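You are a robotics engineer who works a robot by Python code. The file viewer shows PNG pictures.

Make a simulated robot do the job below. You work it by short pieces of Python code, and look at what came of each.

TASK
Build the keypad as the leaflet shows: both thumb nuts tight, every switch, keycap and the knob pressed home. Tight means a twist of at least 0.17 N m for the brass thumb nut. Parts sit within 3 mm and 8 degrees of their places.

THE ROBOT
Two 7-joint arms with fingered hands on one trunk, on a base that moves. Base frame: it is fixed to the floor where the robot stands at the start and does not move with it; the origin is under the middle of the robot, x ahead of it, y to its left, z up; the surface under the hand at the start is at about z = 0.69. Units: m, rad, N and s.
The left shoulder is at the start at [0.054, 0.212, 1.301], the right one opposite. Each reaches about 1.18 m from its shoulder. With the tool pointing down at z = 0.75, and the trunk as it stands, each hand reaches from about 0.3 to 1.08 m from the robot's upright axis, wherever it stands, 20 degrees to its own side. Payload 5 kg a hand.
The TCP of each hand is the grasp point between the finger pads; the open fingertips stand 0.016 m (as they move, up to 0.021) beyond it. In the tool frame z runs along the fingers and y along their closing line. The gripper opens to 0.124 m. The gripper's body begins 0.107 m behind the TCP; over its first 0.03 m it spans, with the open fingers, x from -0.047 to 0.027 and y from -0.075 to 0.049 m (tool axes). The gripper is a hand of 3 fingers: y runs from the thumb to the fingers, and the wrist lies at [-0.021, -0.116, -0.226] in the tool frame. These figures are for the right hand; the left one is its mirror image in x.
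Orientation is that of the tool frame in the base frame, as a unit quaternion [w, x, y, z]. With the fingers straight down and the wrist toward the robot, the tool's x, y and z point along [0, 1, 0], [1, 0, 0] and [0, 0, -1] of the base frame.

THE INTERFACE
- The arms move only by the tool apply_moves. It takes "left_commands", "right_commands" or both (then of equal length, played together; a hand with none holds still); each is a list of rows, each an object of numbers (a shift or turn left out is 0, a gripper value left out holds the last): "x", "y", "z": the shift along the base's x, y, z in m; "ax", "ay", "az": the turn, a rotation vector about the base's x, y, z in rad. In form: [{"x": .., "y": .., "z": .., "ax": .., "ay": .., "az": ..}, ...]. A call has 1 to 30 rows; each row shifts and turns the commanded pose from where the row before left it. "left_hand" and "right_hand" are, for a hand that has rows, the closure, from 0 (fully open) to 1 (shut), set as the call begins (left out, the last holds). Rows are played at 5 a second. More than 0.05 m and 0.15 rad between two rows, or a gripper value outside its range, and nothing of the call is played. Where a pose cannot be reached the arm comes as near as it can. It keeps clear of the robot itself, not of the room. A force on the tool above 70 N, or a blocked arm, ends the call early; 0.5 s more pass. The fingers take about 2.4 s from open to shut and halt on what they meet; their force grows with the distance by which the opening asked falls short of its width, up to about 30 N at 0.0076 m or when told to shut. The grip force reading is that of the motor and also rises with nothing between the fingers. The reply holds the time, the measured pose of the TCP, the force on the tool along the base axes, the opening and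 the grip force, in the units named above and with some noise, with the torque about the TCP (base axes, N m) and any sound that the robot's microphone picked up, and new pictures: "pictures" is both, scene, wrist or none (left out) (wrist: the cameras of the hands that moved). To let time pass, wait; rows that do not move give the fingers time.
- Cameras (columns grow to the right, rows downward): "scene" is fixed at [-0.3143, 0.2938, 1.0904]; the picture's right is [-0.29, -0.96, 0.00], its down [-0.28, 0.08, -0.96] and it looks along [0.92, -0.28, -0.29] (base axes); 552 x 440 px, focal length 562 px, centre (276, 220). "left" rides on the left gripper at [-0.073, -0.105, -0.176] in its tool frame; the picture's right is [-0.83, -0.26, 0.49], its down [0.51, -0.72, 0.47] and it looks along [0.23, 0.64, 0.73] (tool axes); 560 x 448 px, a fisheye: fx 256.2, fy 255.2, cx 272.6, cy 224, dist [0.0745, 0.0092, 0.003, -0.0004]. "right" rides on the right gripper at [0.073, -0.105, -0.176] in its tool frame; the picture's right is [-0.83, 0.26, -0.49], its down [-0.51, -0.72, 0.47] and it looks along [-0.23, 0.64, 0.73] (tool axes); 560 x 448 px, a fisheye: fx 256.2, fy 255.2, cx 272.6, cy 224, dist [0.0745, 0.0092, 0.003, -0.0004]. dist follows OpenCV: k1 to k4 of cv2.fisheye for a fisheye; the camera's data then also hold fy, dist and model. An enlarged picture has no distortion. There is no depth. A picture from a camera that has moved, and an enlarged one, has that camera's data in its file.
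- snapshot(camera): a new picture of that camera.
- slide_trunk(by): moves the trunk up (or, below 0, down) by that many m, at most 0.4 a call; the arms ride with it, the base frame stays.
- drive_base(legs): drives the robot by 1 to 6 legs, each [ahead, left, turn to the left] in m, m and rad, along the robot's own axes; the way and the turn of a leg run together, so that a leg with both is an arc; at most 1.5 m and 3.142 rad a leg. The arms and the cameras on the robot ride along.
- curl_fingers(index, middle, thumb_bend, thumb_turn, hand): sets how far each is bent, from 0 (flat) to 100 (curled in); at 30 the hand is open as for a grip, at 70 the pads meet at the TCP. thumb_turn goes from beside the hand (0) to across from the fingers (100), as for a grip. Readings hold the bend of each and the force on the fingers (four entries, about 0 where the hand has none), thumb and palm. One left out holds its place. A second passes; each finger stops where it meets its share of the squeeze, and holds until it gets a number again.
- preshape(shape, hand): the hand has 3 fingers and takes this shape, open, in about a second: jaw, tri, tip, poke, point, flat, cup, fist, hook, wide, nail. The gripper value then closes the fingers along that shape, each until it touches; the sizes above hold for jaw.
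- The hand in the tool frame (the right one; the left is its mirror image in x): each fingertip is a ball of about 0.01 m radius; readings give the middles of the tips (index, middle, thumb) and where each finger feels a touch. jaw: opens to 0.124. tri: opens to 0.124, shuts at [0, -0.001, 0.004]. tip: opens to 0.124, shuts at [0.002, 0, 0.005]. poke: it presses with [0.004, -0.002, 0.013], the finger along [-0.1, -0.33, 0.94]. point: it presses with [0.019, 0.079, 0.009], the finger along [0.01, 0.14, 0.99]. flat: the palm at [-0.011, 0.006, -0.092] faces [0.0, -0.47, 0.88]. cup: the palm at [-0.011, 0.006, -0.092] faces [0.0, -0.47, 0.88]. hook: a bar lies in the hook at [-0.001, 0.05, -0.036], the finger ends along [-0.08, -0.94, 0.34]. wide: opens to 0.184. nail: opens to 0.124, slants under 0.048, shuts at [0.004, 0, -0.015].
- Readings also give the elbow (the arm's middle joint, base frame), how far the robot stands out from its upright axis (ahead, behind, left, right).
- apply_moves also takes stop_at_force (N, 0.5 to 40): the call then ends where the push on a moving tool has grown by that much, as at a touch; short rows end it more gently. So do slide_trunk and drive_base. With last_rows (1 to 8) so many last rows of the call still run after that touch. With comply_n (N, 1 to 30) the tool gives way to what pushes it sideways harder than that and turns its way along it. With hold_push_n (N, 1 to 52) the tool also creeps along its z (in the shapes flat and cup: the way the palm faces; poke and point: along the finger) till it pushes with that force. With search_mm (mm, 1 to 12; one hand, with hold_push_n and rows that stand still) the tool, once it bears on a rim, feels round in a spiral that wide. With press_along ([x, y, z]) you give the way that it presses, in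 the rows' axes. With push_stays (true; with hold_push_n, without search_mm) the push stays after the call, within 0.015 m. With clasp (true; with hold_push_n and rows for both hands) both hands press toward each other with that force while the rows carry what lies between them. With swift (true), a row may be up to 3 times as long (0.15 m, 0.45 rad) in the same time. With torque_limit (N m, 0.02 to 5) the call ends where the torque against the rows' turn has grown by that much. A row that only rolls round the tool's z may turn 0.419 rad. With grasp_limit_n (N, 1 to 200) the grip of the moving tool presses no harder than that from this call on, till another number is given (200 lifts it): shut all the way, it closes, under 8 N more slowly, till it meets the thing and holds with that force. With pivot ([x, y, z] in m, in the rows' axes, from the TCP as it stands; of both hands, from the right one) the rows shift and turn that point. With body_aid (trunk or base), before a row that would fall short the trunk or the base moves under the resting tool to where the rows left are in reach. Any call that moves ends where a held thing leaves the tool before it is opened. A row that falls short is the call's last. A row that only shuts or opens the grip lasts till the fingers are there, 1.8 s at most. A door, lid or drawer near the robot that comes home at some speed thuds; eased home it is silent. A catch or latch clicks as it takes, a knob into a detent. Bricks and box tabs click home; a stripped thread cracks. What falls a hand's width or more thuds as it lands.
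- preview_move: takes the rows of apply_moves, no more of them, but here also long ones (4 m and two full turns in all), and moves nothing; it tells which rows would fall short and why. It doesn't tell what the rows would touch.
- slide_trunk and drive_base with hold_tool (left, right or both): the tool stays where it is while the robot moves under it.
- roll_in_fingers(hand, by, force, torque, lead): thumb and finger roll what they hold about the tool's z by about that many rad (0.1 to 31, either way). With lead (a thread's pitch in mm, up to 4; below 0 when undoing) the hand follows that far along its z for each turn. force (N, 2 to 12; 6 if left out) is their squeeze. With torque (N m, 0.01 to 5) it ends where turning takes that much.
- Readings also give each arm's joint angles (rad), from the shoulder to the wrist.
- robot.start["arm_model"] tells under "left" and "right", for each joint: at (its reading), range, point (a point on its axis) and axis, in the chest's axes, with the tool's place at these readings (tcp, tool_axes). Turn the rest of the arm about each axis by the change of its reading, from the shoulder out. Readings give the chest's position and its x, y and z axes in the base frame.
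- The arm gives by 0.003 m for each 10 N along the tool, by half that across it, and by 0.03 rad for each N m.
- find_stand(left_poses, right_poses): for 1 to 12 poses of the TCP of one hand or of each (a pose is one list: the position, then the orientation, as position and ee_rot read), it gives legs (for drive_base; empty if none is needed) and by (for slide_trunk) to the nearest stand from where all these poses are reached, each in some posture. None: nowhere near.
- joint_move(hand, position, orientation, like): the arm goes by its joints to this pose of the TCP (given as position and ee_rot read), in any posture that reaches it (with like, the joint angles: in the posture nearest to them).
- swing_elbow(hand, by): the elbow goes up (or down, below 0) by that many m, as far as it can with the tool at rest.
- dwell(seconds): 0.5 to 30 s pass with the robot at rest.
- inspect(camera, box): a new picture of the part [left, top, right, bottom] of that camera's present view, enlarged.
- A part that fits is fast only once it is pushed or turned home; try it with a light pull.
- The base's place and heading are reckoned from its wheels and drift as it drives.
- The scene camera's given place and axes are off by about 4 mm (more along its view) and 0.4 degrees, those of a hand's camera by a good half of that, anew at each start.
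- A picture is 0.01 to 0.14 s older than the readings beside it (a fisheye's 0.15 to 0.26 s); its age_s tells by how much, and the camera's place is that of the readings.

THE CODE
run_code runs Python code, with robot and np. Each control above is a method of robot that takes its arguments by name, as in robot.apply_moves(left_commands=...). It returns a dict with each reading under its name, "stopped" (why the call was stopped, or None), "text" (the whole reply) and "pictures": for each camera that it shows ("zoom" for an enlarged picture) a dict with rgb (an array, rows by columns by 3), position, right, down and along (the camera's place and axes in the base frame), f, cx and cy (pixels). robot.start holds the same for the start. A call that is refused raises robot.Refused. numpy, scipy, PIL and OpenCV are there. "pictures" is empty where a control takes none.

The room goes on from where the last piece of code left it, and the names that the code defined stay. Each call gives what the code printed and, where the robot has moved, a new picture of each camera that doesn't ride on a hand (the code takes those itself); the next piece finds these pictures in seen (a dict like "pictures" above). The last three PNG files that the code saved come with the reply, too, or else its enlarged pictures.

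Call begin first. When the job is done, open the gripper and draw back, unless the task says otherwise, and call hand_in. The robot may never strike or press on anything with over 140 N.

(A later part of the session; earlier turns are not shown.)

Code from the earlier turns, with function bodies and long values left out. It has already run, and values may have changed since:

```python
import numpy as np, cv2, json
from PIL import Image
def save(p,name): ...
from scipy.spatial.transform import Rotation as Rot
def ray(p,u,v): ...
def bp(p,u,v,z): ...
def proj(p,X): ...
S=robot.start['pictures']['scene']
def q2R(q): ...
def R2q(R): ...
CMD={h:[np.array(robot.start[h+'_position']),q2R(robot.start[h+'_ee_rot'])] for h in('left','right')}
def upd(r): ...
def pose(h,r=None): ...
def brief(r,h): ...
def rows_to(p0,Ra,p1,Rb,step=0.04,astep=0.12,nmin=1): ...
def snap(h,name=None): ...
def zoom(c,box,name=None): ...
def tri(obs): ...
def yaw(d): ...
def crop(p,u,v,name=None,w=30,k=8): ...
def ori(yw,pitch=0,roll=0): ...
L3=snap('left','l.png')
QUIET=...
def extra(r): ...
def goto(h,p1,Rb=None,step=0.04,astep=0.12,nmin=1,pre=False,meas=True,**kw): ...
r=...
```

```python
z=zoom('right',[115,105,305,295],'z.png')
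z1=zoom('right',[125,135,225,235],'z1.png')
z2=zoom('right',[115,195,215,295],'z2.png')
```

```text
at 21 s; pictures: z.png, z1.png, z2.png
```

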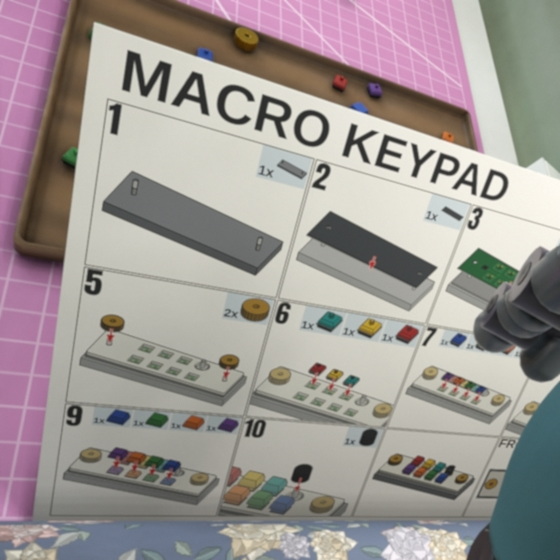

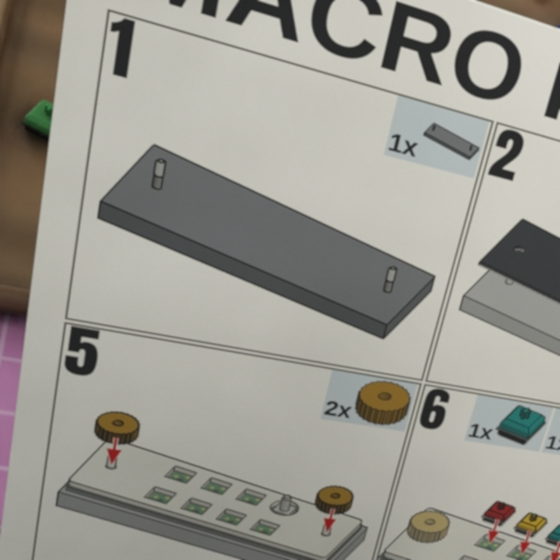

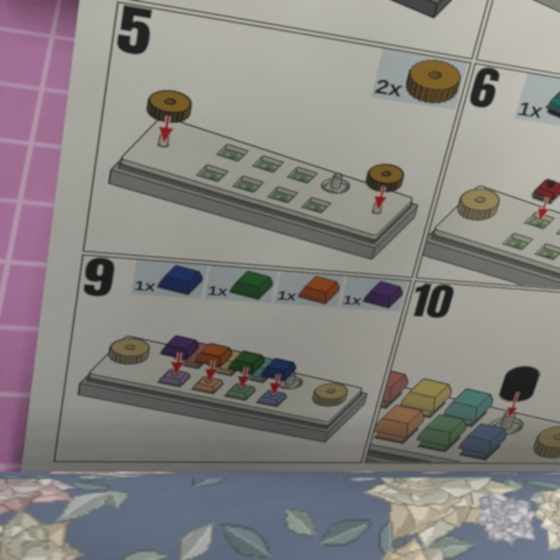

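```python
CAMT={'right':np.array([0.073,-0.105,-0.176]),'left':np.array([-0.073,-0.105,-0.176])}
def tcp_for_cam(h,c,R): return np.array(c)-R.apply(CAMT[h])
Rt=ori(20); t=tcp_for_cam('right',[0.35,-0.60,1.14],Rt); print(t, t+Rt.apply([-0.021,-0.116,-0.226]))
r=goto('right',t,Rt,step=0.02,astep=0.06); brief(r,'right'); print(r['right_elbow'])
R6=snap('right','r.png')
```

```text
[ 0.4736 -0.6327  0.964 ] [ 0.3718 -0.6921  1.19  ]
right t 23.5 p [ 0.4726 -0.6327  0.9639] rv [ 0.   0.2 20. ] F [-0.4, 0.8, -1.0] T [0.02, 0.02, 0.02] gap 0.1237 gf 0.0 stop None
[0.0022, -0.6718, 1.4325]
at 24 s; pictures: scene, r.png
```

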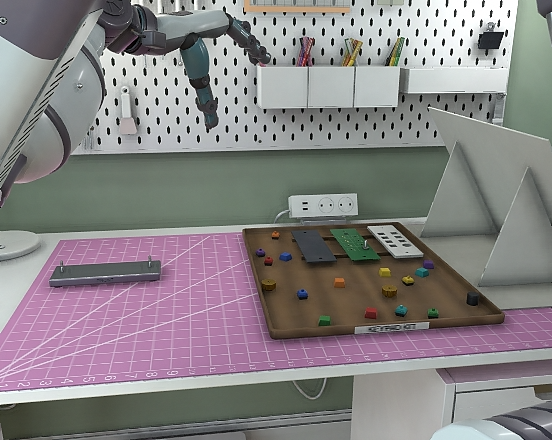

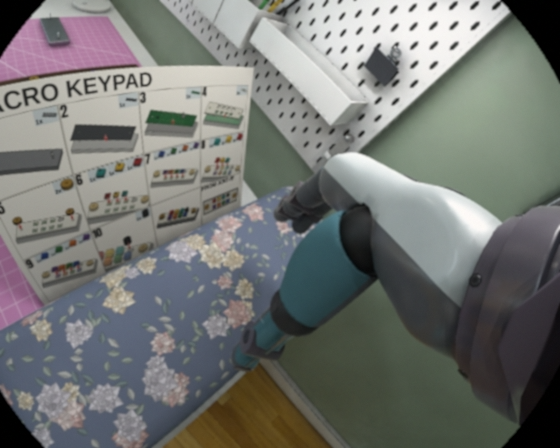

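```python
z=zoom('right',[140,80,255,170],'z.png')
z1=zoom('right',[145,140,250,235],'z1.png')
z2=zoom('right',[65,95,165,225],'z2.png')
```

```text
at 24 s; pictures: z.png, z1.png, z2.png
```

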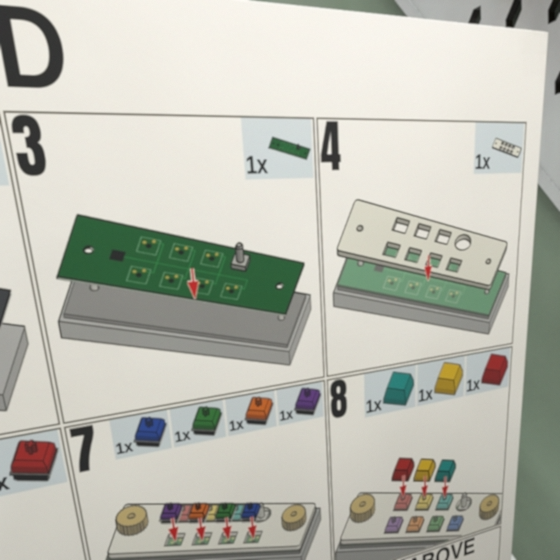

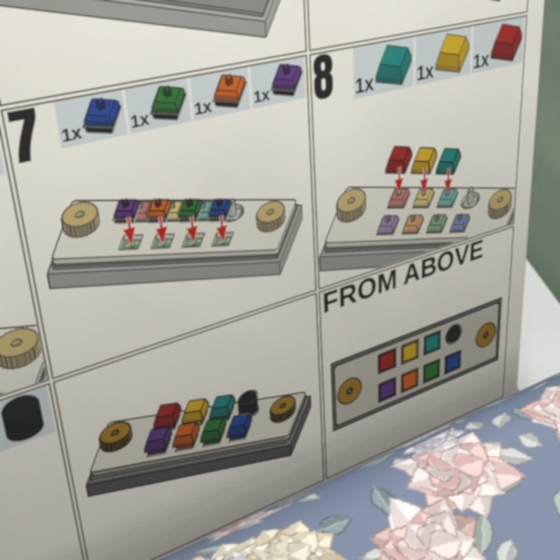

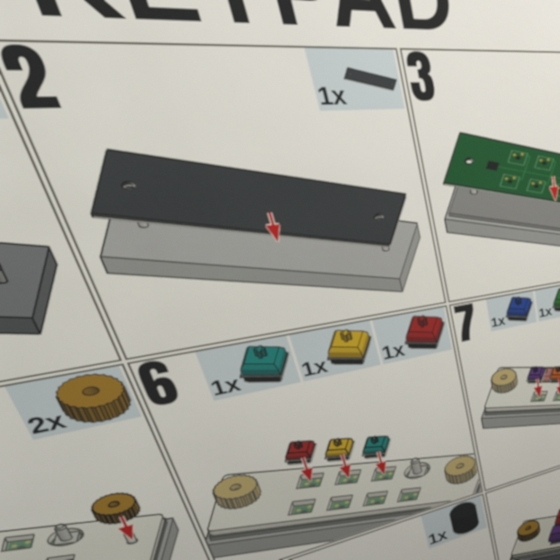

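```python
z=zoom('right',[198,175,244,221],'z.png')
z1=zoom('right',[153,190,205,240],'z1.png')
z2=zoom('right',[80,160,152,225],'z2.png')
```

```text
at 24 s; pictures: z.png, z1.png, z2.png
```

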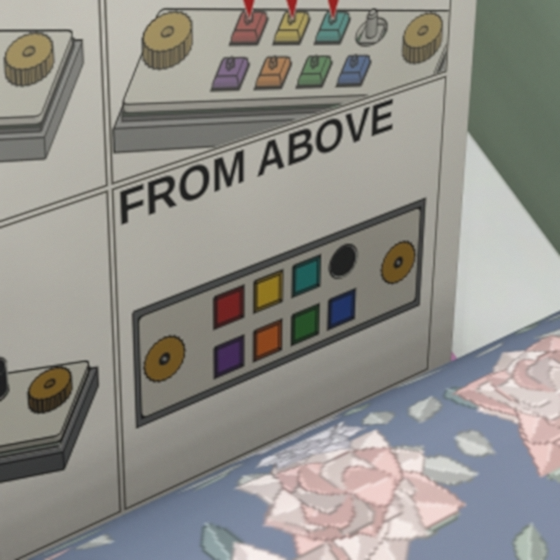

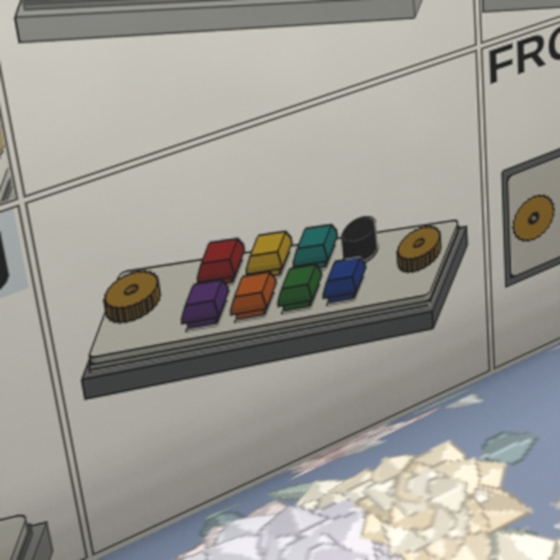

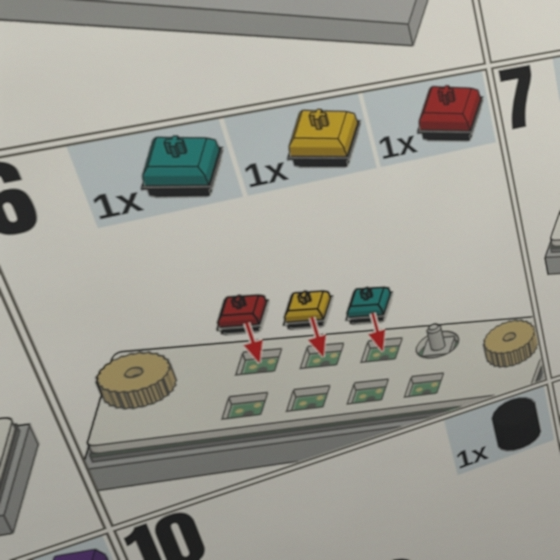

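```python
z=zoom('right',[92,212,160,272],'z.png')
z1=zoom('right',[25,232,100,298],'z1.png')
z2=zoom('right',[143,95,200,142],'z2.png')
```

```text
at 24 s; pictures: z.png, z1.png, z2.png
```

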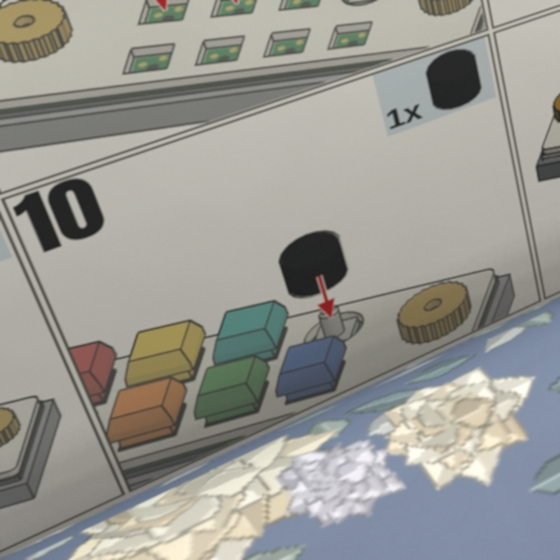

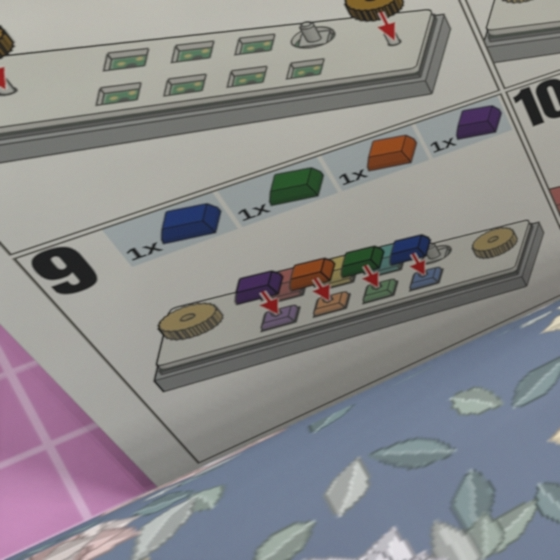

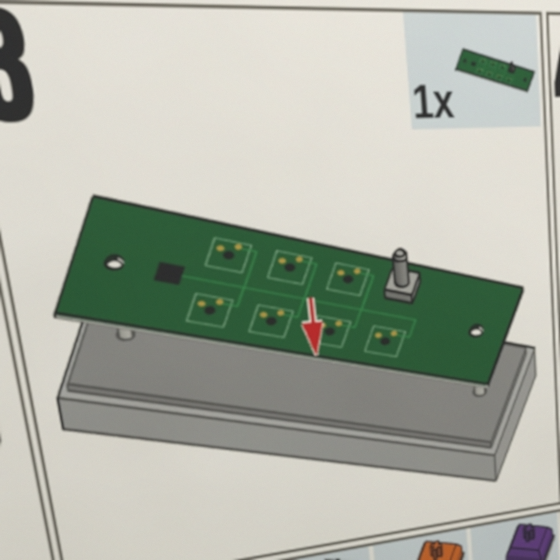

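```python
for t,y in [([0.44,-0.56,1.01],35),([0.46,-0.46,1.02],30),([0.53,-0.34,1.03],15),([0.56,-0.22,1.02],5)]:
    r=goto('right',t,ori(y),step=0.02,astep=0.06); brief(r,'right'); print(r['right_elbow'])
    if r['stopped']: break
r=goto('left',[0.56,0.15,0.95],ori(0),step=0.02,astep=0.08); brief(r,'left')
L=snap('left','l.png');R=snap('right','r.png')
```

```text
right t 25.0 p [ 0.4425 -0.5578  1.0111] rv [-0.4  0.1 34.8] F [0.0, 0.4, -0.1] T [-0.03, -0.04, 0.0] gap 0.1237 gf 0.1 stop None
[-0.0269, -0.6608, 1.4515]
right t 26.6 p [ 0.46   -0.4607  1.0192] rv [ 0.2  0.2 30.2] F [-0.2, -0.6, 0.6] T [-0.01, 0.0, -0.02] gap 0.1237 gf 0.2 stop None
[0.0273, -0.6467, 1.503]
right t 29.0 p [ 0.5269 -0.3396  1.0292] rv [ 0.2  0.  15.1] F [0.7, -1.1, -0.7] T [0.02, 0.01, -0.04] gap 0.1237 gf 0.0 stop None
[0.1242, -0.6715, 1.4199]
right t 30.8 p [ 0.5637 -0.217   1.0185] rv [-0.3 -0.2  5.1] F [-0.5, -0.1, 0.7] T [-0.02, 0.02, -0.04] gap 0.1237 gf 0.1 stop None
[0.289, -0.5896, 1.4746]
left t 34.5 p [0.561  0.1487 0.9484] rv [-0.1 -0.2  0. ] F [-0.3, 0.0, -0.2] T [0.0, 0.01, -0.01] gap 0.1235 gf 0.0 stop None
at 35 s; pictures: scene, l.png, r.png
```

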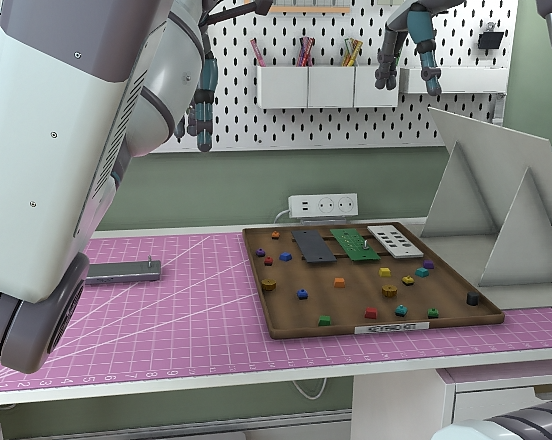

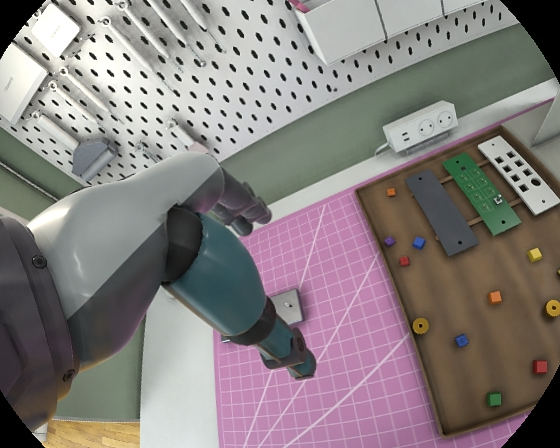

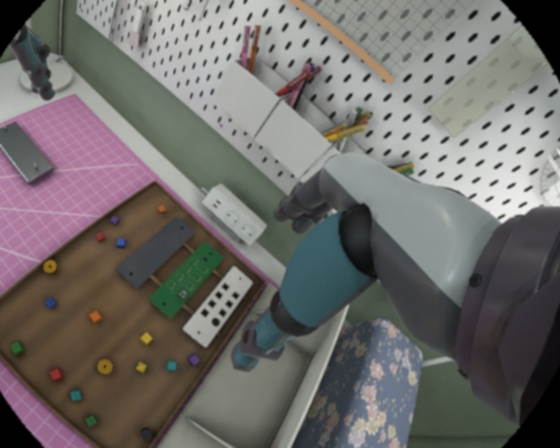

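```python
z=zoom('left',[395,125,560,265],'z.png')
z1=zoom('left',[375,175,445,275],'z1.png')
z2=zoom('right',[0,280,220,448],'z2.png')
print(r['left_elbow'])
```

```text
[0.195, 0.3837, 0.8736]
at 35 s; pictures: z.png, z1.png, z2.png
```

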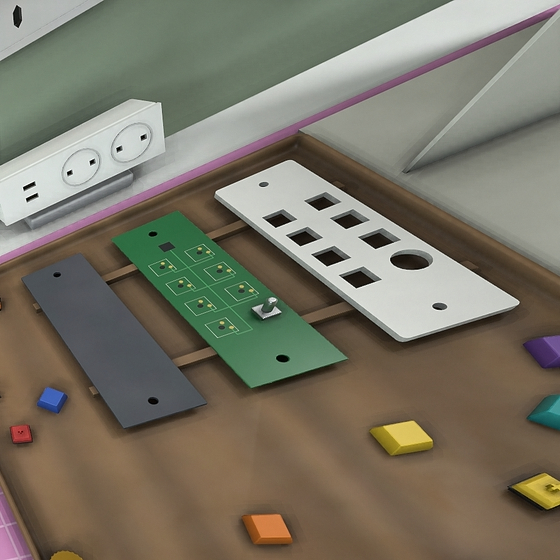

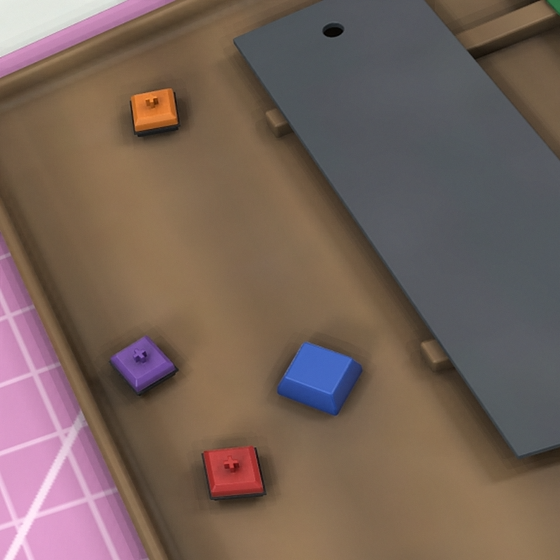

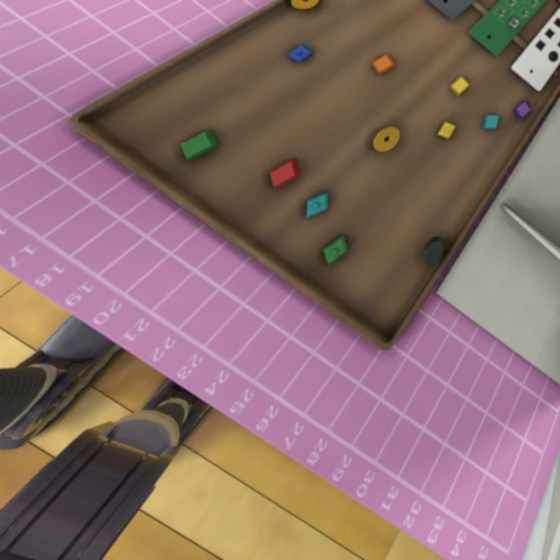

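```python
import time
t0=time.time()
for i in range(4):
    p=snap('left'); print(p['position'],p['along'],p['right'])
for i in range(3):
    p=zoom('left',[380,320,460,400]); print(p['position'],p['along'],p['right'],p['f'],p['cx'],p['cy'],p['rgb'].shape)
print(time.time()-t0)
for i in range(4):
    r=upd(robot.dwell(seconds=0.5)); print(r['left_position'],r['left_ee_rot'],r['left_joint angles'])
print(time.time()-t0)
r=upd(robot.swing_elbow(hand='left',by=0.15)); print(r['left_elbow'],r['left_joint angles']); extra(r)
```

```text
[0.4551 0.0773 1.1238] [ 0.6447  0.2305 -0.7289] [-0.2599 -0.8306 -0.4925]
[0.4551 0.0773 1.1238] [ 0.6447  0.2305 -0.7289] [-0.2599 -0.8306 -0.4925]
[0.4551 0.0773 1.1238] [ 0.6447  0.2305 -0.7289] [-0.2599 -0.8306 -0.4925]
[0.4551 0.0773 1.1238] [ 0.6447  0.2305 -0.7289] [-0.2599 -0.8306 -0.4925]
[0.4551 0.0773 1.1238] [ 0.6447  0.2305 -0.7289] [-0.2599 -0.8306 -0.4925] 1053.7 -481.1 -426.8 (560, 560, 3)
[0.4551 0.0773 1.1238] [ 0.6447  0.2305 -0.7289] [-0.2599 -0.8306 -0.4925] 1053.7 -481.1 -426.8 (560, 560, 3)
[0.4551 0.0773 1.1238] [ 0.6447  0.2305 -0.7289] [-0.2599 -0.8306 -0.4925] 1053.7 -481.1 -426.8 (560, 560, 3)
11.206036806106567
[0.561, 0.1489, 0.9485] [0.002, 0.707, 0.707, 0.001] [0.611, 0.396, -0.335, 2.375, 0.215, -1.845, 0.531]
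[0.5609, 0.149, 0.9486] [0.002, 0.707, 0.707, 0.001] [0.611, 0.396, -0.335, 2.375, 0.215, -1.845, 0.531]
[0.5609, 0.149, 0.9486] [0.002, 0.707, 0.707, 0.001] [0.611, 0.396, -0.335, 2.375, 0.215, -1.845, 0.531]
[0.5609, 0.149, 0.9486] [0.002, 0.707, 0.707, 0.001] [0.611, 0.396, -0.335, 2.375, 0.215, -1.845, 0.531]
13.268158197402954
[0.2543, 0.5419, 1.0116] [0.904, 0.803, -0.75, 2.375, 0.464, -1.676, 1.016]
at 38 s; pictures: scene, 078_zoom.png, 079_zoom.png, 080_zoom.png
```

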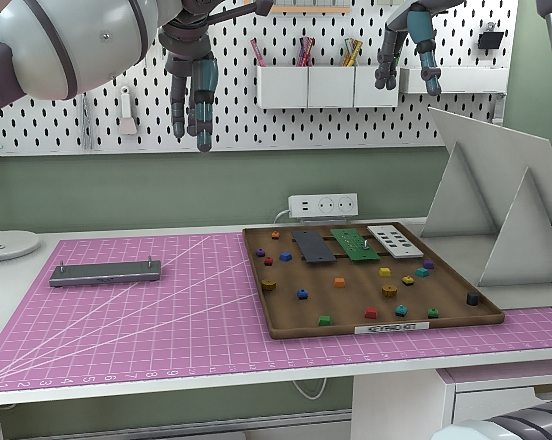

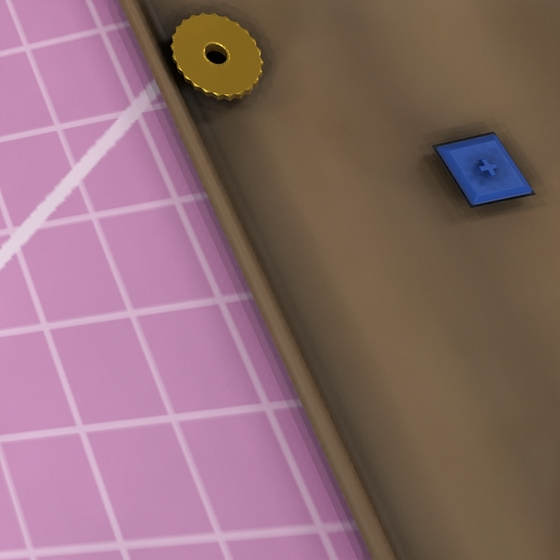

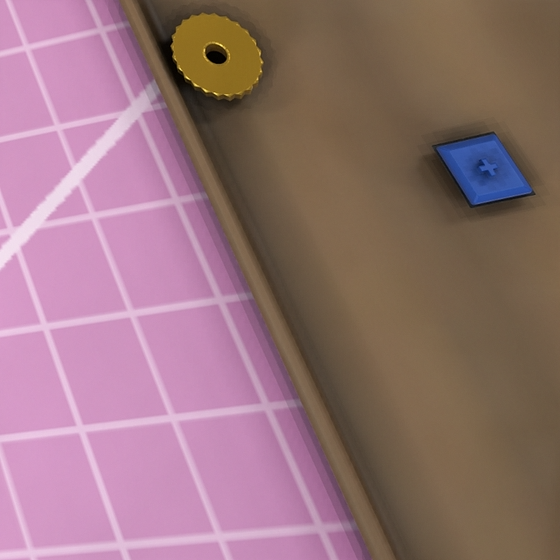

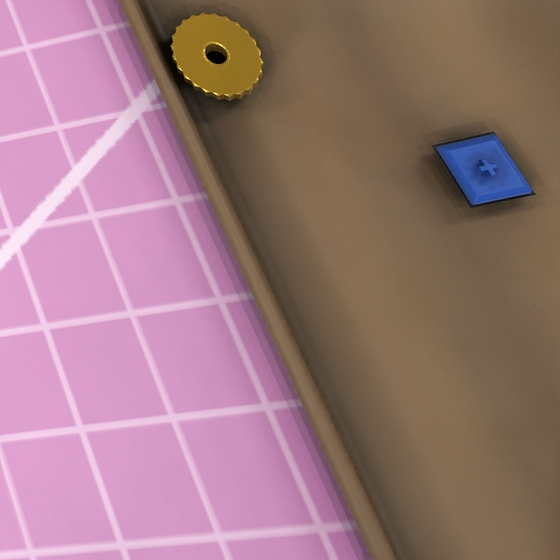

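```python
goto('right',[0.58,-0.12,1.02],ori(60,25),pre=True)
r=goto('right',[0.58,-0.12,1.02],ori(60,25),step=0.02,astep=0.08); brief(r,'right'); print(r['right_elbow'])
R7=snap('right','r.png')
```

```text
every row is in reach
right fingertips at the last pose, as now bent (base frame): [[0.603, -0.062, 1.048], [0.626, -0.073, 1.047], [0.545, -0.179, 0.99]]
right t 41.7 p [ 0.5794 -0.124   1.0209] rv [ 13.1 -22.1  59. ] F [1.1, 0.2, 0.3] T [-0.02, 0.07, -0.01] gap 0.1237 gf 0.1 stop None
[0.2766, -0.6257, 1.3916]
at 42 s; pictures: scene, r.png
```

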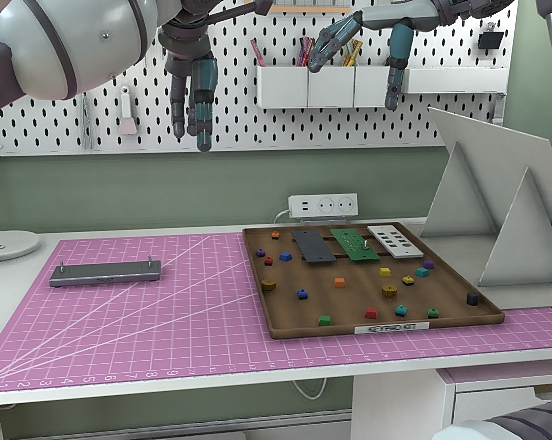

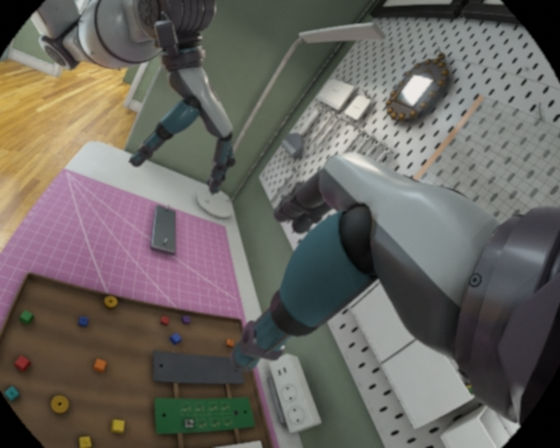

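```python
print(bp(R7,215,203,0.72),bp(S,5,243,0.72))
for uv in [(240,140),(302,38),(383,32)]:
    d=ray(R7,*uv);o=R7['position']
    print(uv,[ (o+d*(yy-o[1])/d[1]).round(2) for yy in (0.1,0.2,0.3,0.4,0.5,0.6)])
z=zoom('right',[200,0,400,220],'z.png')
```

```text
[0.8449 0.4818 0.72  ] [0.8642 0.5015 0.72  ]
(240, 140) [array([0.61, 0.1 , 1.06]), array([0.66, 0.2 , 1.03]), array([0.71, 0.3 , 1.01]), array([0.76, 0.4 , 0.98]), array([0.81, 0.5 , 0.96]), array([0.86, 0.6 , 0.94])]
(302, 38) [array([0.6 , 0.1 , 1.22]), array([0.65, 0.2 , 1.25]), array([0.7 , 0.3 , 1.27]), array([0.75, 0.4 , 1.3 ]), array([0.79, 0.5 , 1.32]), array([0.84, 0.6 , 1.35])]
(383, 32) [array([0.7 , 0.1 , 1.32]), array([0.78, 0.2 , 1.38]), array([0.86, 0.3 , 1.43]), array([0.94, 0.4 , 1.49]), array([1.02, 0.5 , 1.54]), array([1.1, 0.6, 1.6])]
at 42 s; pictures: z.png
```

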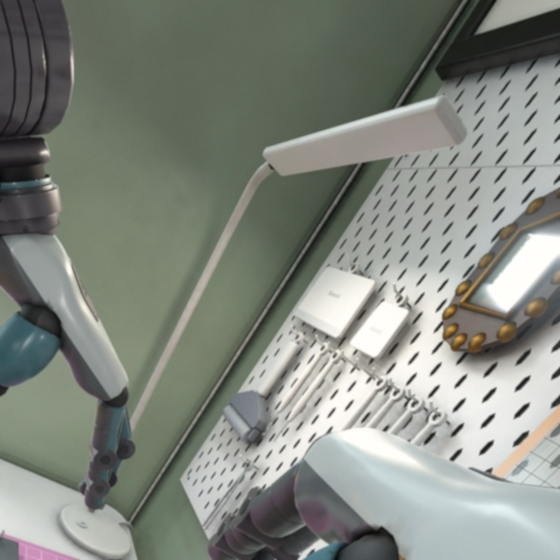

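```python
import pickle
def zoom_at(h,X,half,p0=None,name=None):
    p0=p0 or snap(h)
    u,v=proj(p0,X)[0]
    W,H=(552,440) if h=='scene' else (560,448)
    u=np.clip(u,half,W-half);v=np.clip(v,half,H-half)
    return zoom(h,[u-half,v-half,u+half,v+half],name)
def ortho(p,c,z,size=(0.2,0.2),res=0.00025,ang=0):
    # picture up = +x (turned by ang), picture left = +y
    nh,nw=int(size[0]/res),int(size[1]/res)
    a=(nh/2-0.5-np.arange(nh))*res; b=(nw/2-0.5-np.arange(nw))*res
    A,B=np.meshgrid(a,b,indexing='ij'); ca,sa=np.cos(np.radians(ang)),np.sin(np.radians(ang))
    X=np.stack([c[0]+A*ca-B*sa,c[1]+A*sa+B*ca,np.full_like(A,z)],-1).reshape(-1,3)
    uv=(proj(p,X)-0.5).astype(np.float32).reshape(nh,nw,2)
    return cv2.remap(p['rgb'],uv[...,0],uv[...,1],cv2.INTER_CUBIC)
CAL={'left':[],'right':[]}
def calview(h,boxes):
    r=upd(robot.dwell(seconds=0.5))
    ps=[zoom(h,b) for b in boxes]
    CAL[h].append(dict(pos=np.array(r[h+'_position']),q=r[h+'_ee_rot'],ps=ps))
LB=[[330,290,450,410],[330,180,450,300],[410,230,530,350]]
Rt=ori(0); r=goto('left',tcp_for_cam('left',[0.42,0.26,1.02],Rt),Rt); brief(r,'left'); print(r['left_elbow'])
calview('left',LB)
L=snap('left','l.png')
Image.fromarray(np.hstack([p['rgb'] for p in CAL['left'][0]['ps']])).save('z.png')
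Image.fromarray(ortho(L,[0.5,0.2],0.715,(0.5,0.5),0.0007)).save('o.png')
```

```text
left t 43.3 p [0.5278 0.3323 0.8449] rv [-0.1 -0.2 -0.2] F [-0.7, -0.5, -0.3] T [0.03, -0.01, 0.02] gap 0.1235 gf 0.1 stop None
[0.1047, 0.664, 1.1485]
at 44 s; pictures: scene, l.png, z.png, o.png
```

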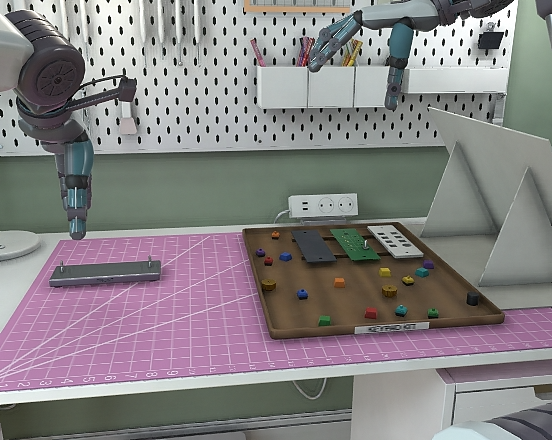

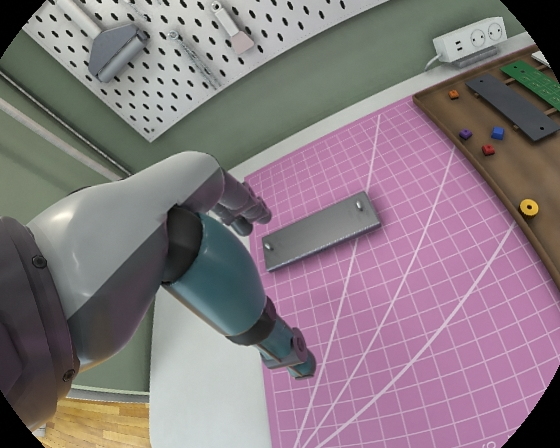

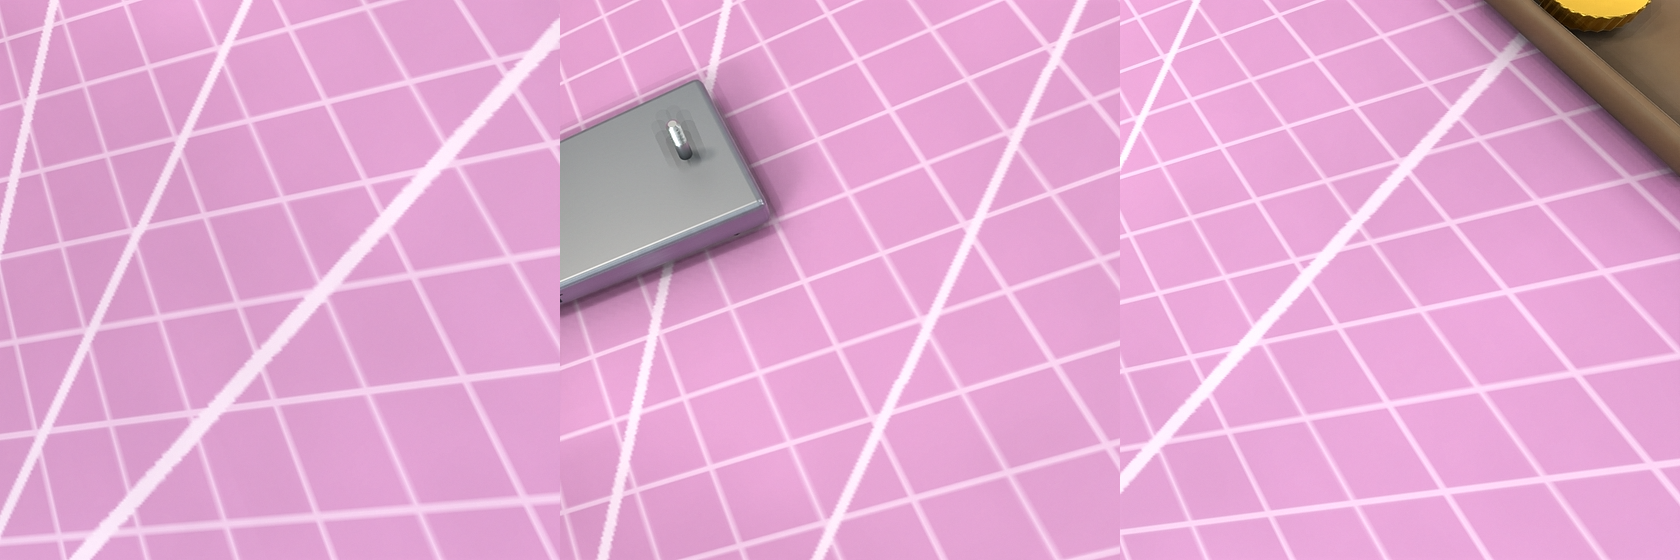

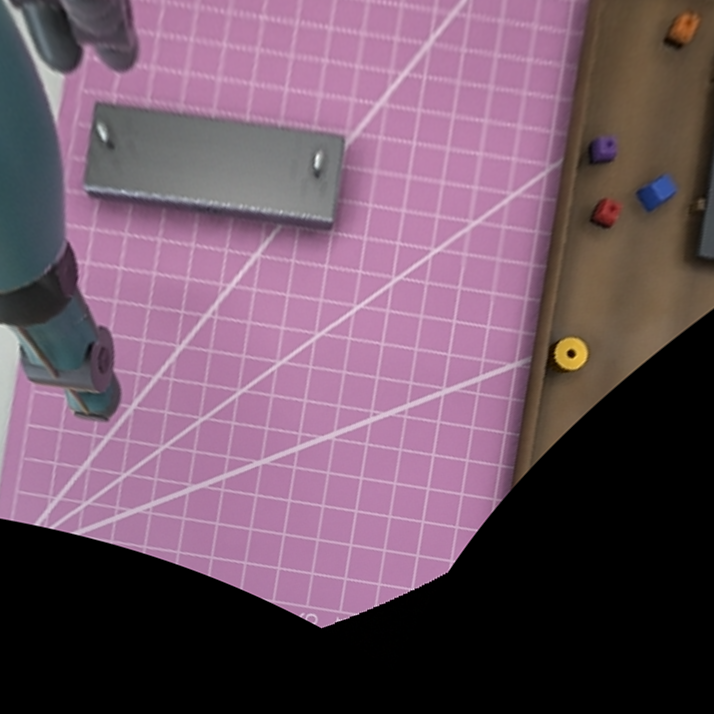

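```python
views=[([0.42,0.28,0.975],ori(-10)),([0.45,0.33,0.98],ori(-45)),([0.50,0.36,0.98],ori(-90)),([0.50,0.38,1.10],ori(-70)),([0.40,0.33,1.0],ori(-40,18)),([0.42,0.30,1.03],ori(-20,0,-18)),([0.42,0.20,0.98],ori(30)),([0.42,0.24,1.10],ori(15))]
for c,Rt in views:
    t=tcp_for_cam('left',c,Rt)
    r=goto('left',t,Rt,step=0.03,astep=0.1); brief(r,'left'); print(r['left_elbow'])
    if r['stopped']: break
    calview('left',LB)
Image.fromarray(np.vstack([np.hstack([cv2.resize(v['ps'][i]['rgb'],(180,180),interpolation=cv2.INTER_AREA) for v in CAL['left']]) for i in range(3)])).save('z.png')
```

```text
left t 44.7 p [0.5362 0.3328 0.7975] rv [ 0.2  0.4 -9.7] F [-0.2, -0.2, -0.3] T [-0.01, -0.01, 0.0] gap 0.1235 gf 0.0 stop None
[0.1077, 0.6613, 1.1315]
left t 47.0 p [0.5743 0.3107 0.8047] rv [ -0.5   0.  -45.4] F [0.0, 0.4, -0.2] T [-0.01, 0.0, -0.01] gap 0.1235 gf 0.1 stop None
[0.1519, 0.6513, 1.1354]
left t 49.6 p [0.5736 0.2548 0.8052] rv [  0.3  -0.1 -89.8] F [1.1, -0.3, -0.7] T [0.01, -0.01, 0.01] gap 0.1235 gf 0.1 stop None
[0.2253, 0.608, 1.0926]
left t 51.8 p [0.6047 0.3045 0.9231] rv [  0.1   0.4 -70.2] F [0.0, 0.5, 0.2] T [0.01, -0.03, -0.01] gap 0.1235 gf 0.0 stop None
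[0.2045, 0.6436, 1.1547]
left t 54.1 p [0.5632 0.2873 0.8655] rv [ -6.5 -17.1 -39.9] F [0.0, 0.8, 0.6] T [-0.02, 0.0, 0.01] gap 0.1235 gf 0.1 stop None
[0.1074, 0.6741, 1.1899]
left t 56.2 p [0.5266 0.2786 0.8403] rv [-17.7   2.7 -19.8] F [-0.5, -0.3, 0.3] T [-0.02, -0.03, 0.01] gap 0.1235 gf 0.0 stop None
[0.1133, 0.6673, 1.1702]
left t 59.3 p [0.4743 0.3132 0.8034] rv [-0.2  0.2 30.2] F [-0.3, -0.2, 0.3] T [0.02, 0.0, 0.02] gap 0.1235 gf 0.1 stop None
[0.0937, 0.6245, 1.0635]
left t 61.3 p [0.501  0.3416 0.9243] rv [ 0.3 -0.2 15.3] F [0.7, -0.4, 0.8] T [0.0, 0.03, 0.0] gap 0.1235 gf 0.1 stop None
[0.1057, 0.6724, 1.1781]
at 62 s; pictures: scene, z.png
```

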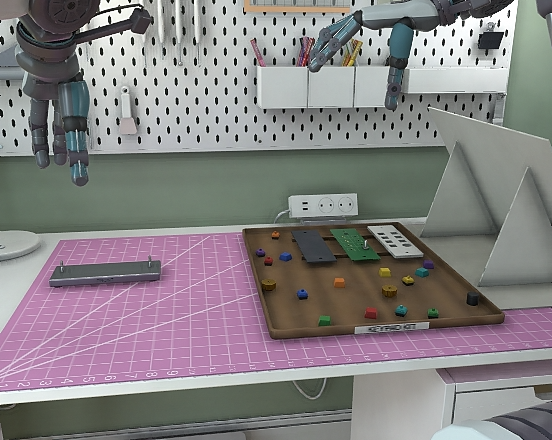

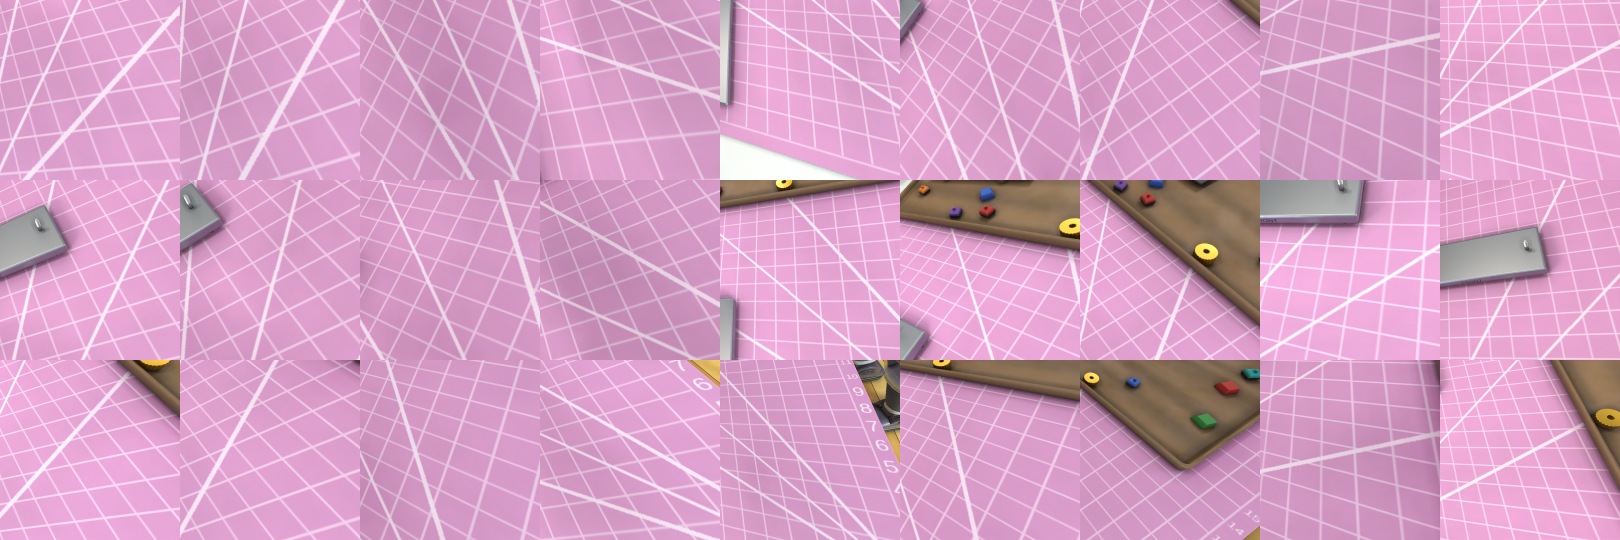

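```python
from scipy import ndimage as ndi
from scipy.optimize import least_squares
def camR(p): return np.array([p['right'],p['down'],p['along']]).T
def gridpts(p,z0=0.712,ang=-7.3,res=0.0003):
    H,W=p['rgb'].shape[:2]
    cs=np.array([bp(p,u,v,z0) for u,v in[(0,0),(W,0),(0,H),(W,H)]])
    c=cs.mean(0); rad=min(0.2,np.abs(cs-c)[:,:2].max()*1.1)
    o=ortho(p,c,z0,(2*rad,2*rad),res,ang).astype(np.float32); n=o.shape[0]
    pink=(o[...,0]>120)&(o[...,2]>110)&(o[...,0]-o[...,1]>8)&(o[...,2]-o[...,1]>5)
    pink=ndi.binary_closing(pink,iterations=6); pink=ndi.binary_erosion(pink,iterations=16)
    g=o[...,1]; out=[]
    ca,sa=np.cos(np.radians(ang)),np.sin(np.radians(ang))
    for ax in (0,1):
        G=g if ax==0 else g.T; M=pink if ax==0 else pink.T
        r2=-ndi.gaussian_filter(G,(3.0,5),order=(2,0)); r1=ndi.gaussian_filter(G,(3.0,5),order=(1,0))
        rr=np.abs(ndi.gaussian_filter(G,(3.0,3),order=(0,2)))+np.abs(ndi.gaussian_filter(G,(3.0,3),order=(1,1)))
        rr=ndi.maximum_filter(rr,9)
        for j in range(5,n-5,10):
            col=r1[:,j]; idx=np.where((col[:-1]>0)&(col[1:]<=0)&(r2[:-1,j]>0.5)&M[:-1,j]&(rr[:-1,j]<0.3*r2[:-1,j]))[0]
            for i in idx:
                ii=i+col[i]/(col[i]-col[i+1])
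                a,b=(ii,j) if ax==0 else (j,ii)
                A=(n/2-0.5-a)*res;B=(n/2-0.5-b)*res
                out.append([c[0]+A*ca-B*sa,c[1]+A*sa+B*ca,z0,ax])
    return np.array(out)
GP={}
def collect(h):
    GP[h]=[]
    for k,v in enumerate(CAL[h]):
        pts=[gridpts(p) for p in v['ps']]; pts=np.vstack([q for q in pts if len(q)])
        p=v['ps'][0]; d=pts[:,:3]-p['position']; d/=np.linalg.norm(d,axis=1)[:,None]
        GP[h].append(dict(o=np.array(p['position']),Rc=camR(p),dc=d@np.linalg.inv(camR(p)).T,ax=pts[:,3].astype(int),X=pts[:,:3]))
        print(k,len(pts),end='; ')
collect('left')
a=np.radians(-7.3)
for g in GP['left']:
    out=[]
    for ax in (0,1):
        X=g['X'][g['ax']==ax]; best=None
        for an in np.radians(np.arange(-9,-5,0.1)):
            s=X[:,0]*np.cos(an)+X[:,1]*np.sin(an) if ax==0 else -X[:,0]*np.sin(an)+X[:,1]*np.cos(an)
            P=np.arange(0.018,0.03,0.00005); e=np.exp(2j*np.pi*s[None]/P[:,None]).mean(1); i=np.abs(e).argmax()
            if best is None or abs(e[i])>best[0]: best=(round(abs(e[i]),2),round(np.degrees(an),2),round(P[i],5))
        out.append(best)
    print(round(g['o'][2],3),out)
```

```text
0 1178; 1 855; 2 977; 3 952; 4 1799; 5 1300; 6 1169; 7 893; 8 1871; 1.02 [(np.float64(1.0), np.float64(-9.0), np.float64(0.0239)), (np.float64(1.0), np.float64(-9.0), np.float64(0.02385))]
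0.972 [(np.float64(0.99), np.float64(-8.9), np.float64(0.02355)), (np.float64(1.0), np.float64(-9.0), np.float64(0.0236))]
0.98 [(np.float64(1.0), np.float64(-9.0), np.float64(0.02365)), (np.float64(1.0), np.float64(-9.0), np.float64(0.0236))]
0.98 [(np.float64(1.0), np.float64(-9.0), np.float64(0.02365)), (np.float64(1.0), np.float64(-9.0), np.float64(0.0236))]
1.101 [(np.float64(1.0), np.float64(-9.0), np.float64(0.02425)), (np.float64(1.0), np.float64(-9.0), np.float64(0.02415))]
1.0 [(np.float64(1.0), np.float64(-9.0), np.float64(0.0236)), (np.float64(1.0), np.float64(-9.0), np.float64(0.0236))]
1.028 [(np.float64(1.0), np.float64(-9.0), np.float64(0.0239)), (np.float64(1.0), np.float64(-9.0), np.float64(0.02385))]
0.981 [(np.float64(1.0), np.float64(-9.0), np.float64(0.02375)), (np.float64(1.0), np.float64(-9.0), np.float64(0.0237))]
1.099 [(np.float64(1.0), np.float64(-9.0), np.float64(0.0241)), (np.float64(1.0), np.float64(-9.0), np.float64(0.0241))]
at 62 s; pictures: none, as the robot has not moved
```

```python
gridpts.__defaults__=(0.69,-9.0,0.0003)
collect('left')
def fitcal(h,grid=None,verbose=True):
    G=GP[h]
    def world(x,g):
        Rc=g['Rc']@Rot.from_rotvec(x[3:6]).as_matrix(); o=g['o']+g['Rc']@x[:3]
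        d=g['dc']@Rc.T; X=o+d*((x[6]-o[2])/d[:,2])[:,None]
        X=X[:,:2]-[0.5,0.25]; an=x[7]
        return np.where(g['ax']==0,X[:,0]*np.cos(an)+X[:,1]*np.sin(an)-x[8],-X[:,0]*np.sin(an)+X[:,1]*np.cos(an)-x[9]),np.where(g['ax']==0,x[10],x[11])
    x=np.array([0,0,0,0,0,0,0.69,np.radians(-9),0,0,0.0254,0.0254])
    if grid is None:
        s,P=world(x,G[0])
        for ax in(0,1): x[8+ax]=np.angle(np.exp(2j*np.pi*s/P)[G[0]['ax']==ax].mean())/2/np.pi*0.0254
    else: x[6:]=grid
    for it in range(3):
        idx=[np.round(np.divide(*world(x,g))) for g in G]
        def res(x):
            o=[]
            for g,i in zip(G,idx):
                s,P=world(x,g); o.append(s-i*P)
            if grid is not None: o.append((x[6:]-grid)*1000)
            return np.concatenate(o)*1000
        sol=least_squares(res,x,loss='soft_l1',f_scale=0.2,x_scale=0.001); x=sol.x
    print('\n',x[:3]*1000,np.degrees(x[3:6]),x[6],np.degrees(x[7]),x[8:]*1000)
    for g,i in zip(G,idx):
        s,P=world(x,g); e=(s-i*P)*1000
        print([ (float(np.median(e[g['ax']==a]).round(2)),float(np.median(np.abs(e[g['ax']==a])).round(2))) for a in (0,1)])
    return x
XL=fitcal('left')
```

```text
0 1340; 1 970; 2 1112; 3 1077; 4 1988; 5 1474; 6 1278; 7 1001; 8 2025; 
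 [2.7782 1.6715 0.9903] [ 0.0907 -0.4659 -0.3435] 0.6873352029784284 -8.630014332562407 [ 2.6883  5.4907 25.5934 25.59  ]
[(0.46, 0.46), (0.38, 0.38)]
[(-1.33, 1.33), (0.62, 0.62)]
[(0.4, 0.4), (-0.07, 0.11)]
[(0.05, 0.14), (0.02, 0.08)]
[(0.07, 0.16), (-0.09, 0.1)]
[(-0.38, 0.38), (0.23, 0.24)]
[(-0.09, 0.24), (-1.27, 1.27)]
[(0.78, 0.78), (-0.11, 0.15)]
[(-0.19, 0.23), (-0.02, 0.26)]
at 62 s; pictures: none, as the robot has not moved
```

```python
def viewfit(g,grid,x0):
    def world(x):
        Rc=g['Rc']@Rot.from_rotvec(x[3:6]).as_matrix(); o=g['o']+g['Rc']@x[:3]
        d=g['dc']@Rc.T; X=o+d*((grid[0]-o[2])/d[:,2])[:,None]
        X=X[:,:2]-[0.5,0.25]; an=grid[1]
        return np.where(g['ax']==0,X[:,0]*np.cos(an)+X[:,1]*np.sin(an)-grid[2],-X[:,0]*np.sin(an)+X[:,1]*np.cos(an)-grid[3]),np.where(g['ax']==0,grid[4],grid[5])
    i=np.round(np.divide(*world(x0)))
    def res(x):
        s,P=world(x); return (s-i*P)*1000
    sol=least_squares(res,x0,loss='soft_l1',f_scale=0.1,x_scale=0.001)
    return sol.x,np.median(np.abs(sol.fun))
for g,v in zip(GP['left'],CAL['left']):
    x,e=viewfit(g,XL[6:],XL[:6])
    Rt=q2R(v['q'])
    print('cam',(x[:3]*1000).round(2),np.degrees(x[3:]).round(3),'res',e.round(3),' world diff',(g['Rc']@(x[:3]-XL[:3])*1000).round(2),np.degrees(g['Rc']@(x[3:]-XL[3:6])).round(3),'mount',(Rt.inv().apply(g['o']-v['pos'])*1000).round(1))
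```

```text
cam [1.5  0.8  2.28] [-0.153 -0.112 -0.353] res 0.102  world diff [1.79 0.91 0.1 ] [-0.197  0.38  -0.041] mount [ -71.6 -104.9 -175.4]
cam [2.06 0.08 2.69] [-0.208 -0.328 -0.666] res 0.096  world diff [ 2.42 -0.24 -0.16] [-0.18   0.278  0.321] mount [ -70.5 -105.5 -174.7]
cam [1.24 2.12 2.16] [ 0.02  -0.084 -0.524] res 0.102  world diff [ 1.84  0.66 -0.32] [-0.113  0.413 -0.016] mount [ -72.2 -103.3 -175.3]
cam [2.3  1.5  1.65] [ 0.045 -0.327 -0.344] res 0.095  world diff [ 0.47 -0.66 -0.17] [ 0.108  0.089 -0.042] mount [ -71.9 -103.2 -175.1]
cam [1.53 2.31 2.15] [ 0.088 -0.253 -0.456] res 0.109  world diff [ 1.74 -0.02 -0.55] [ 0.003  0.24  -0.015] mount [ -72.9 -105.4 -176.6]
cam [0.59 1.25 1.63] [-0.002 -0.206 -0.52 ] res 0.127  world diff [1.88 0.71 1.16] [-0.105  0.308 -0.036] mount [ -71.5 -105.1 -174.9]
cam [-0.32  3.68  2.14] [ 0.185 -0.152 -0.602] res 0.157  world diff [ 1.34  3.34 -1.43] [-0.386  0.16  -0.014] mount [ -72.7 -105.6 -174.5]
cam [1.97 2.15 2.58] [-0.071 -0.243 -0.398] res 0.111  world diff [ 0.12  1.55 -0.99] [-0.25   0.125  0.015] mount [ -71.6 -104.8 -177. ]
cam [0.49 0.09 1.22] [-0.081 -0.211 -0.342] res 0.1  world diff [1.52 1.6  1.71] [-0.205  0.225 -0.035] mount [ -73.  -104.7 -175.5]
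at 62 s; pictures: none, as the robot has not moved
```

```python
for g,v in zip(GP['left'],CAL['left']):
    Rt=q2R(v['q']); Rm=Rt.inv()*Rot.from_matrix(g['Rc'])
    if g is GP['left'][0]: Rm0=Rm
    print((Rt.inv().apply(g['o']-v['pos'])*1000).round(1),np.degrees((Rm*Rm0.inv()).as_rotvec()).round(3), [np.abs(p['position']-g['o']).max() for p in v['ps']], np.abs(g['Rc'].T@g['Rc']-np.eye(3)).max().round(5))
print(Rm0.as_matrix().T)
for i in range(3):
    r=upd(robot.dwell(seconds=1.0)); p=snap('left'); print(r['left_position'],r['left_ee_rot'],p['position'],p['along'],r['robot x, y, heading'],r['chest position'])
```

```text
[ -71.6 -104.9 -175.4] [0. 0. 0.] [np.float64(0.0), np.float64(0.0), np.float64(0.0)] 0.00013
[ -70.5 -105.5 -174.7] [ 0.191 -0.176 -0.086] [np.float64(0.0), np.float64(0.0), np.float64(0.0)] 0.00013
[ -72.2 -103.3 -175.3] [ 0.065 -0.041 -0.08 ] [np.float64(0.0), np.float64(0.0), np.float64(0.0)] 9e-05
[ -71.9 -103.2 -175.1] [-0.01  -0.11  -0.081] [np.float64(0.0), np.float64(0.0), np.float64(0.0)] 0.0001
[ -72.9 -105.4 -176.6] [ 0.037 -0.077 -0.191] [np.float64(0.0), np.float64(0.0), np.float64(0.0)] 0.00016
[ -71.5 -105.1 -174.9] [ 0.115 -0.052 -0.035] [np.float64(0.0), np.float64(0.0), np.float64(0.0)] 0.00012
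[ -72.7 -105.6 -174.5] [ 0.026 -0.165 -0.129] [np.float64(0.0), np.float64(0.0), np.float64(0.0)] 0.00015
[ -71.6 -104.8 -177. ] [ 0.046 -0.03  -0.1  ] [np.float64(0.0), np.float64(0.0), np.float64(0.0)] 0.00019
[ -73.  -104.7 -175.5] [ 0.15   0.019 -0.23 ] [np.float64(0.0), np.float64(0.0), np.float64(0.0)] 0.00012
[[-0.8292 -0.2629  0.4933]
 [ 0.5088 -0.7204  0.4713]
 [ 0.2315  0.6418  0.7311]]
[0.5009, 0.3417, 0.924] [-0.001, 0.606, 0.795, 0.003] [0.4188 0.2426 1.0986] [ 0.556   0.3988 -0.7292] [0.0017, -0.0005, -0.001] [0.0357, -0.0007, 1.3081]
[0.5009, 0.3416, 0.924] [-0.001, 0.606, 0.795, 0.003] [0.4188 0.2426 1.0986] [ 0.556   0.3988 -0.7292] [0.0017, -0.0005, -0.001] [0.0357, -0.0007, 1.3081]
[0.5009, 0.3417, 0.924] [-0.001, 0.606, 0.795, 0.003] [0.4188 0.2426 1.0986] [ 0.556   0.3988 -0.7292] [0.0017, -0.0005, -0.001] [0.0357, -0.0007, 1.3081]
at 65 s; pictures: scene
```

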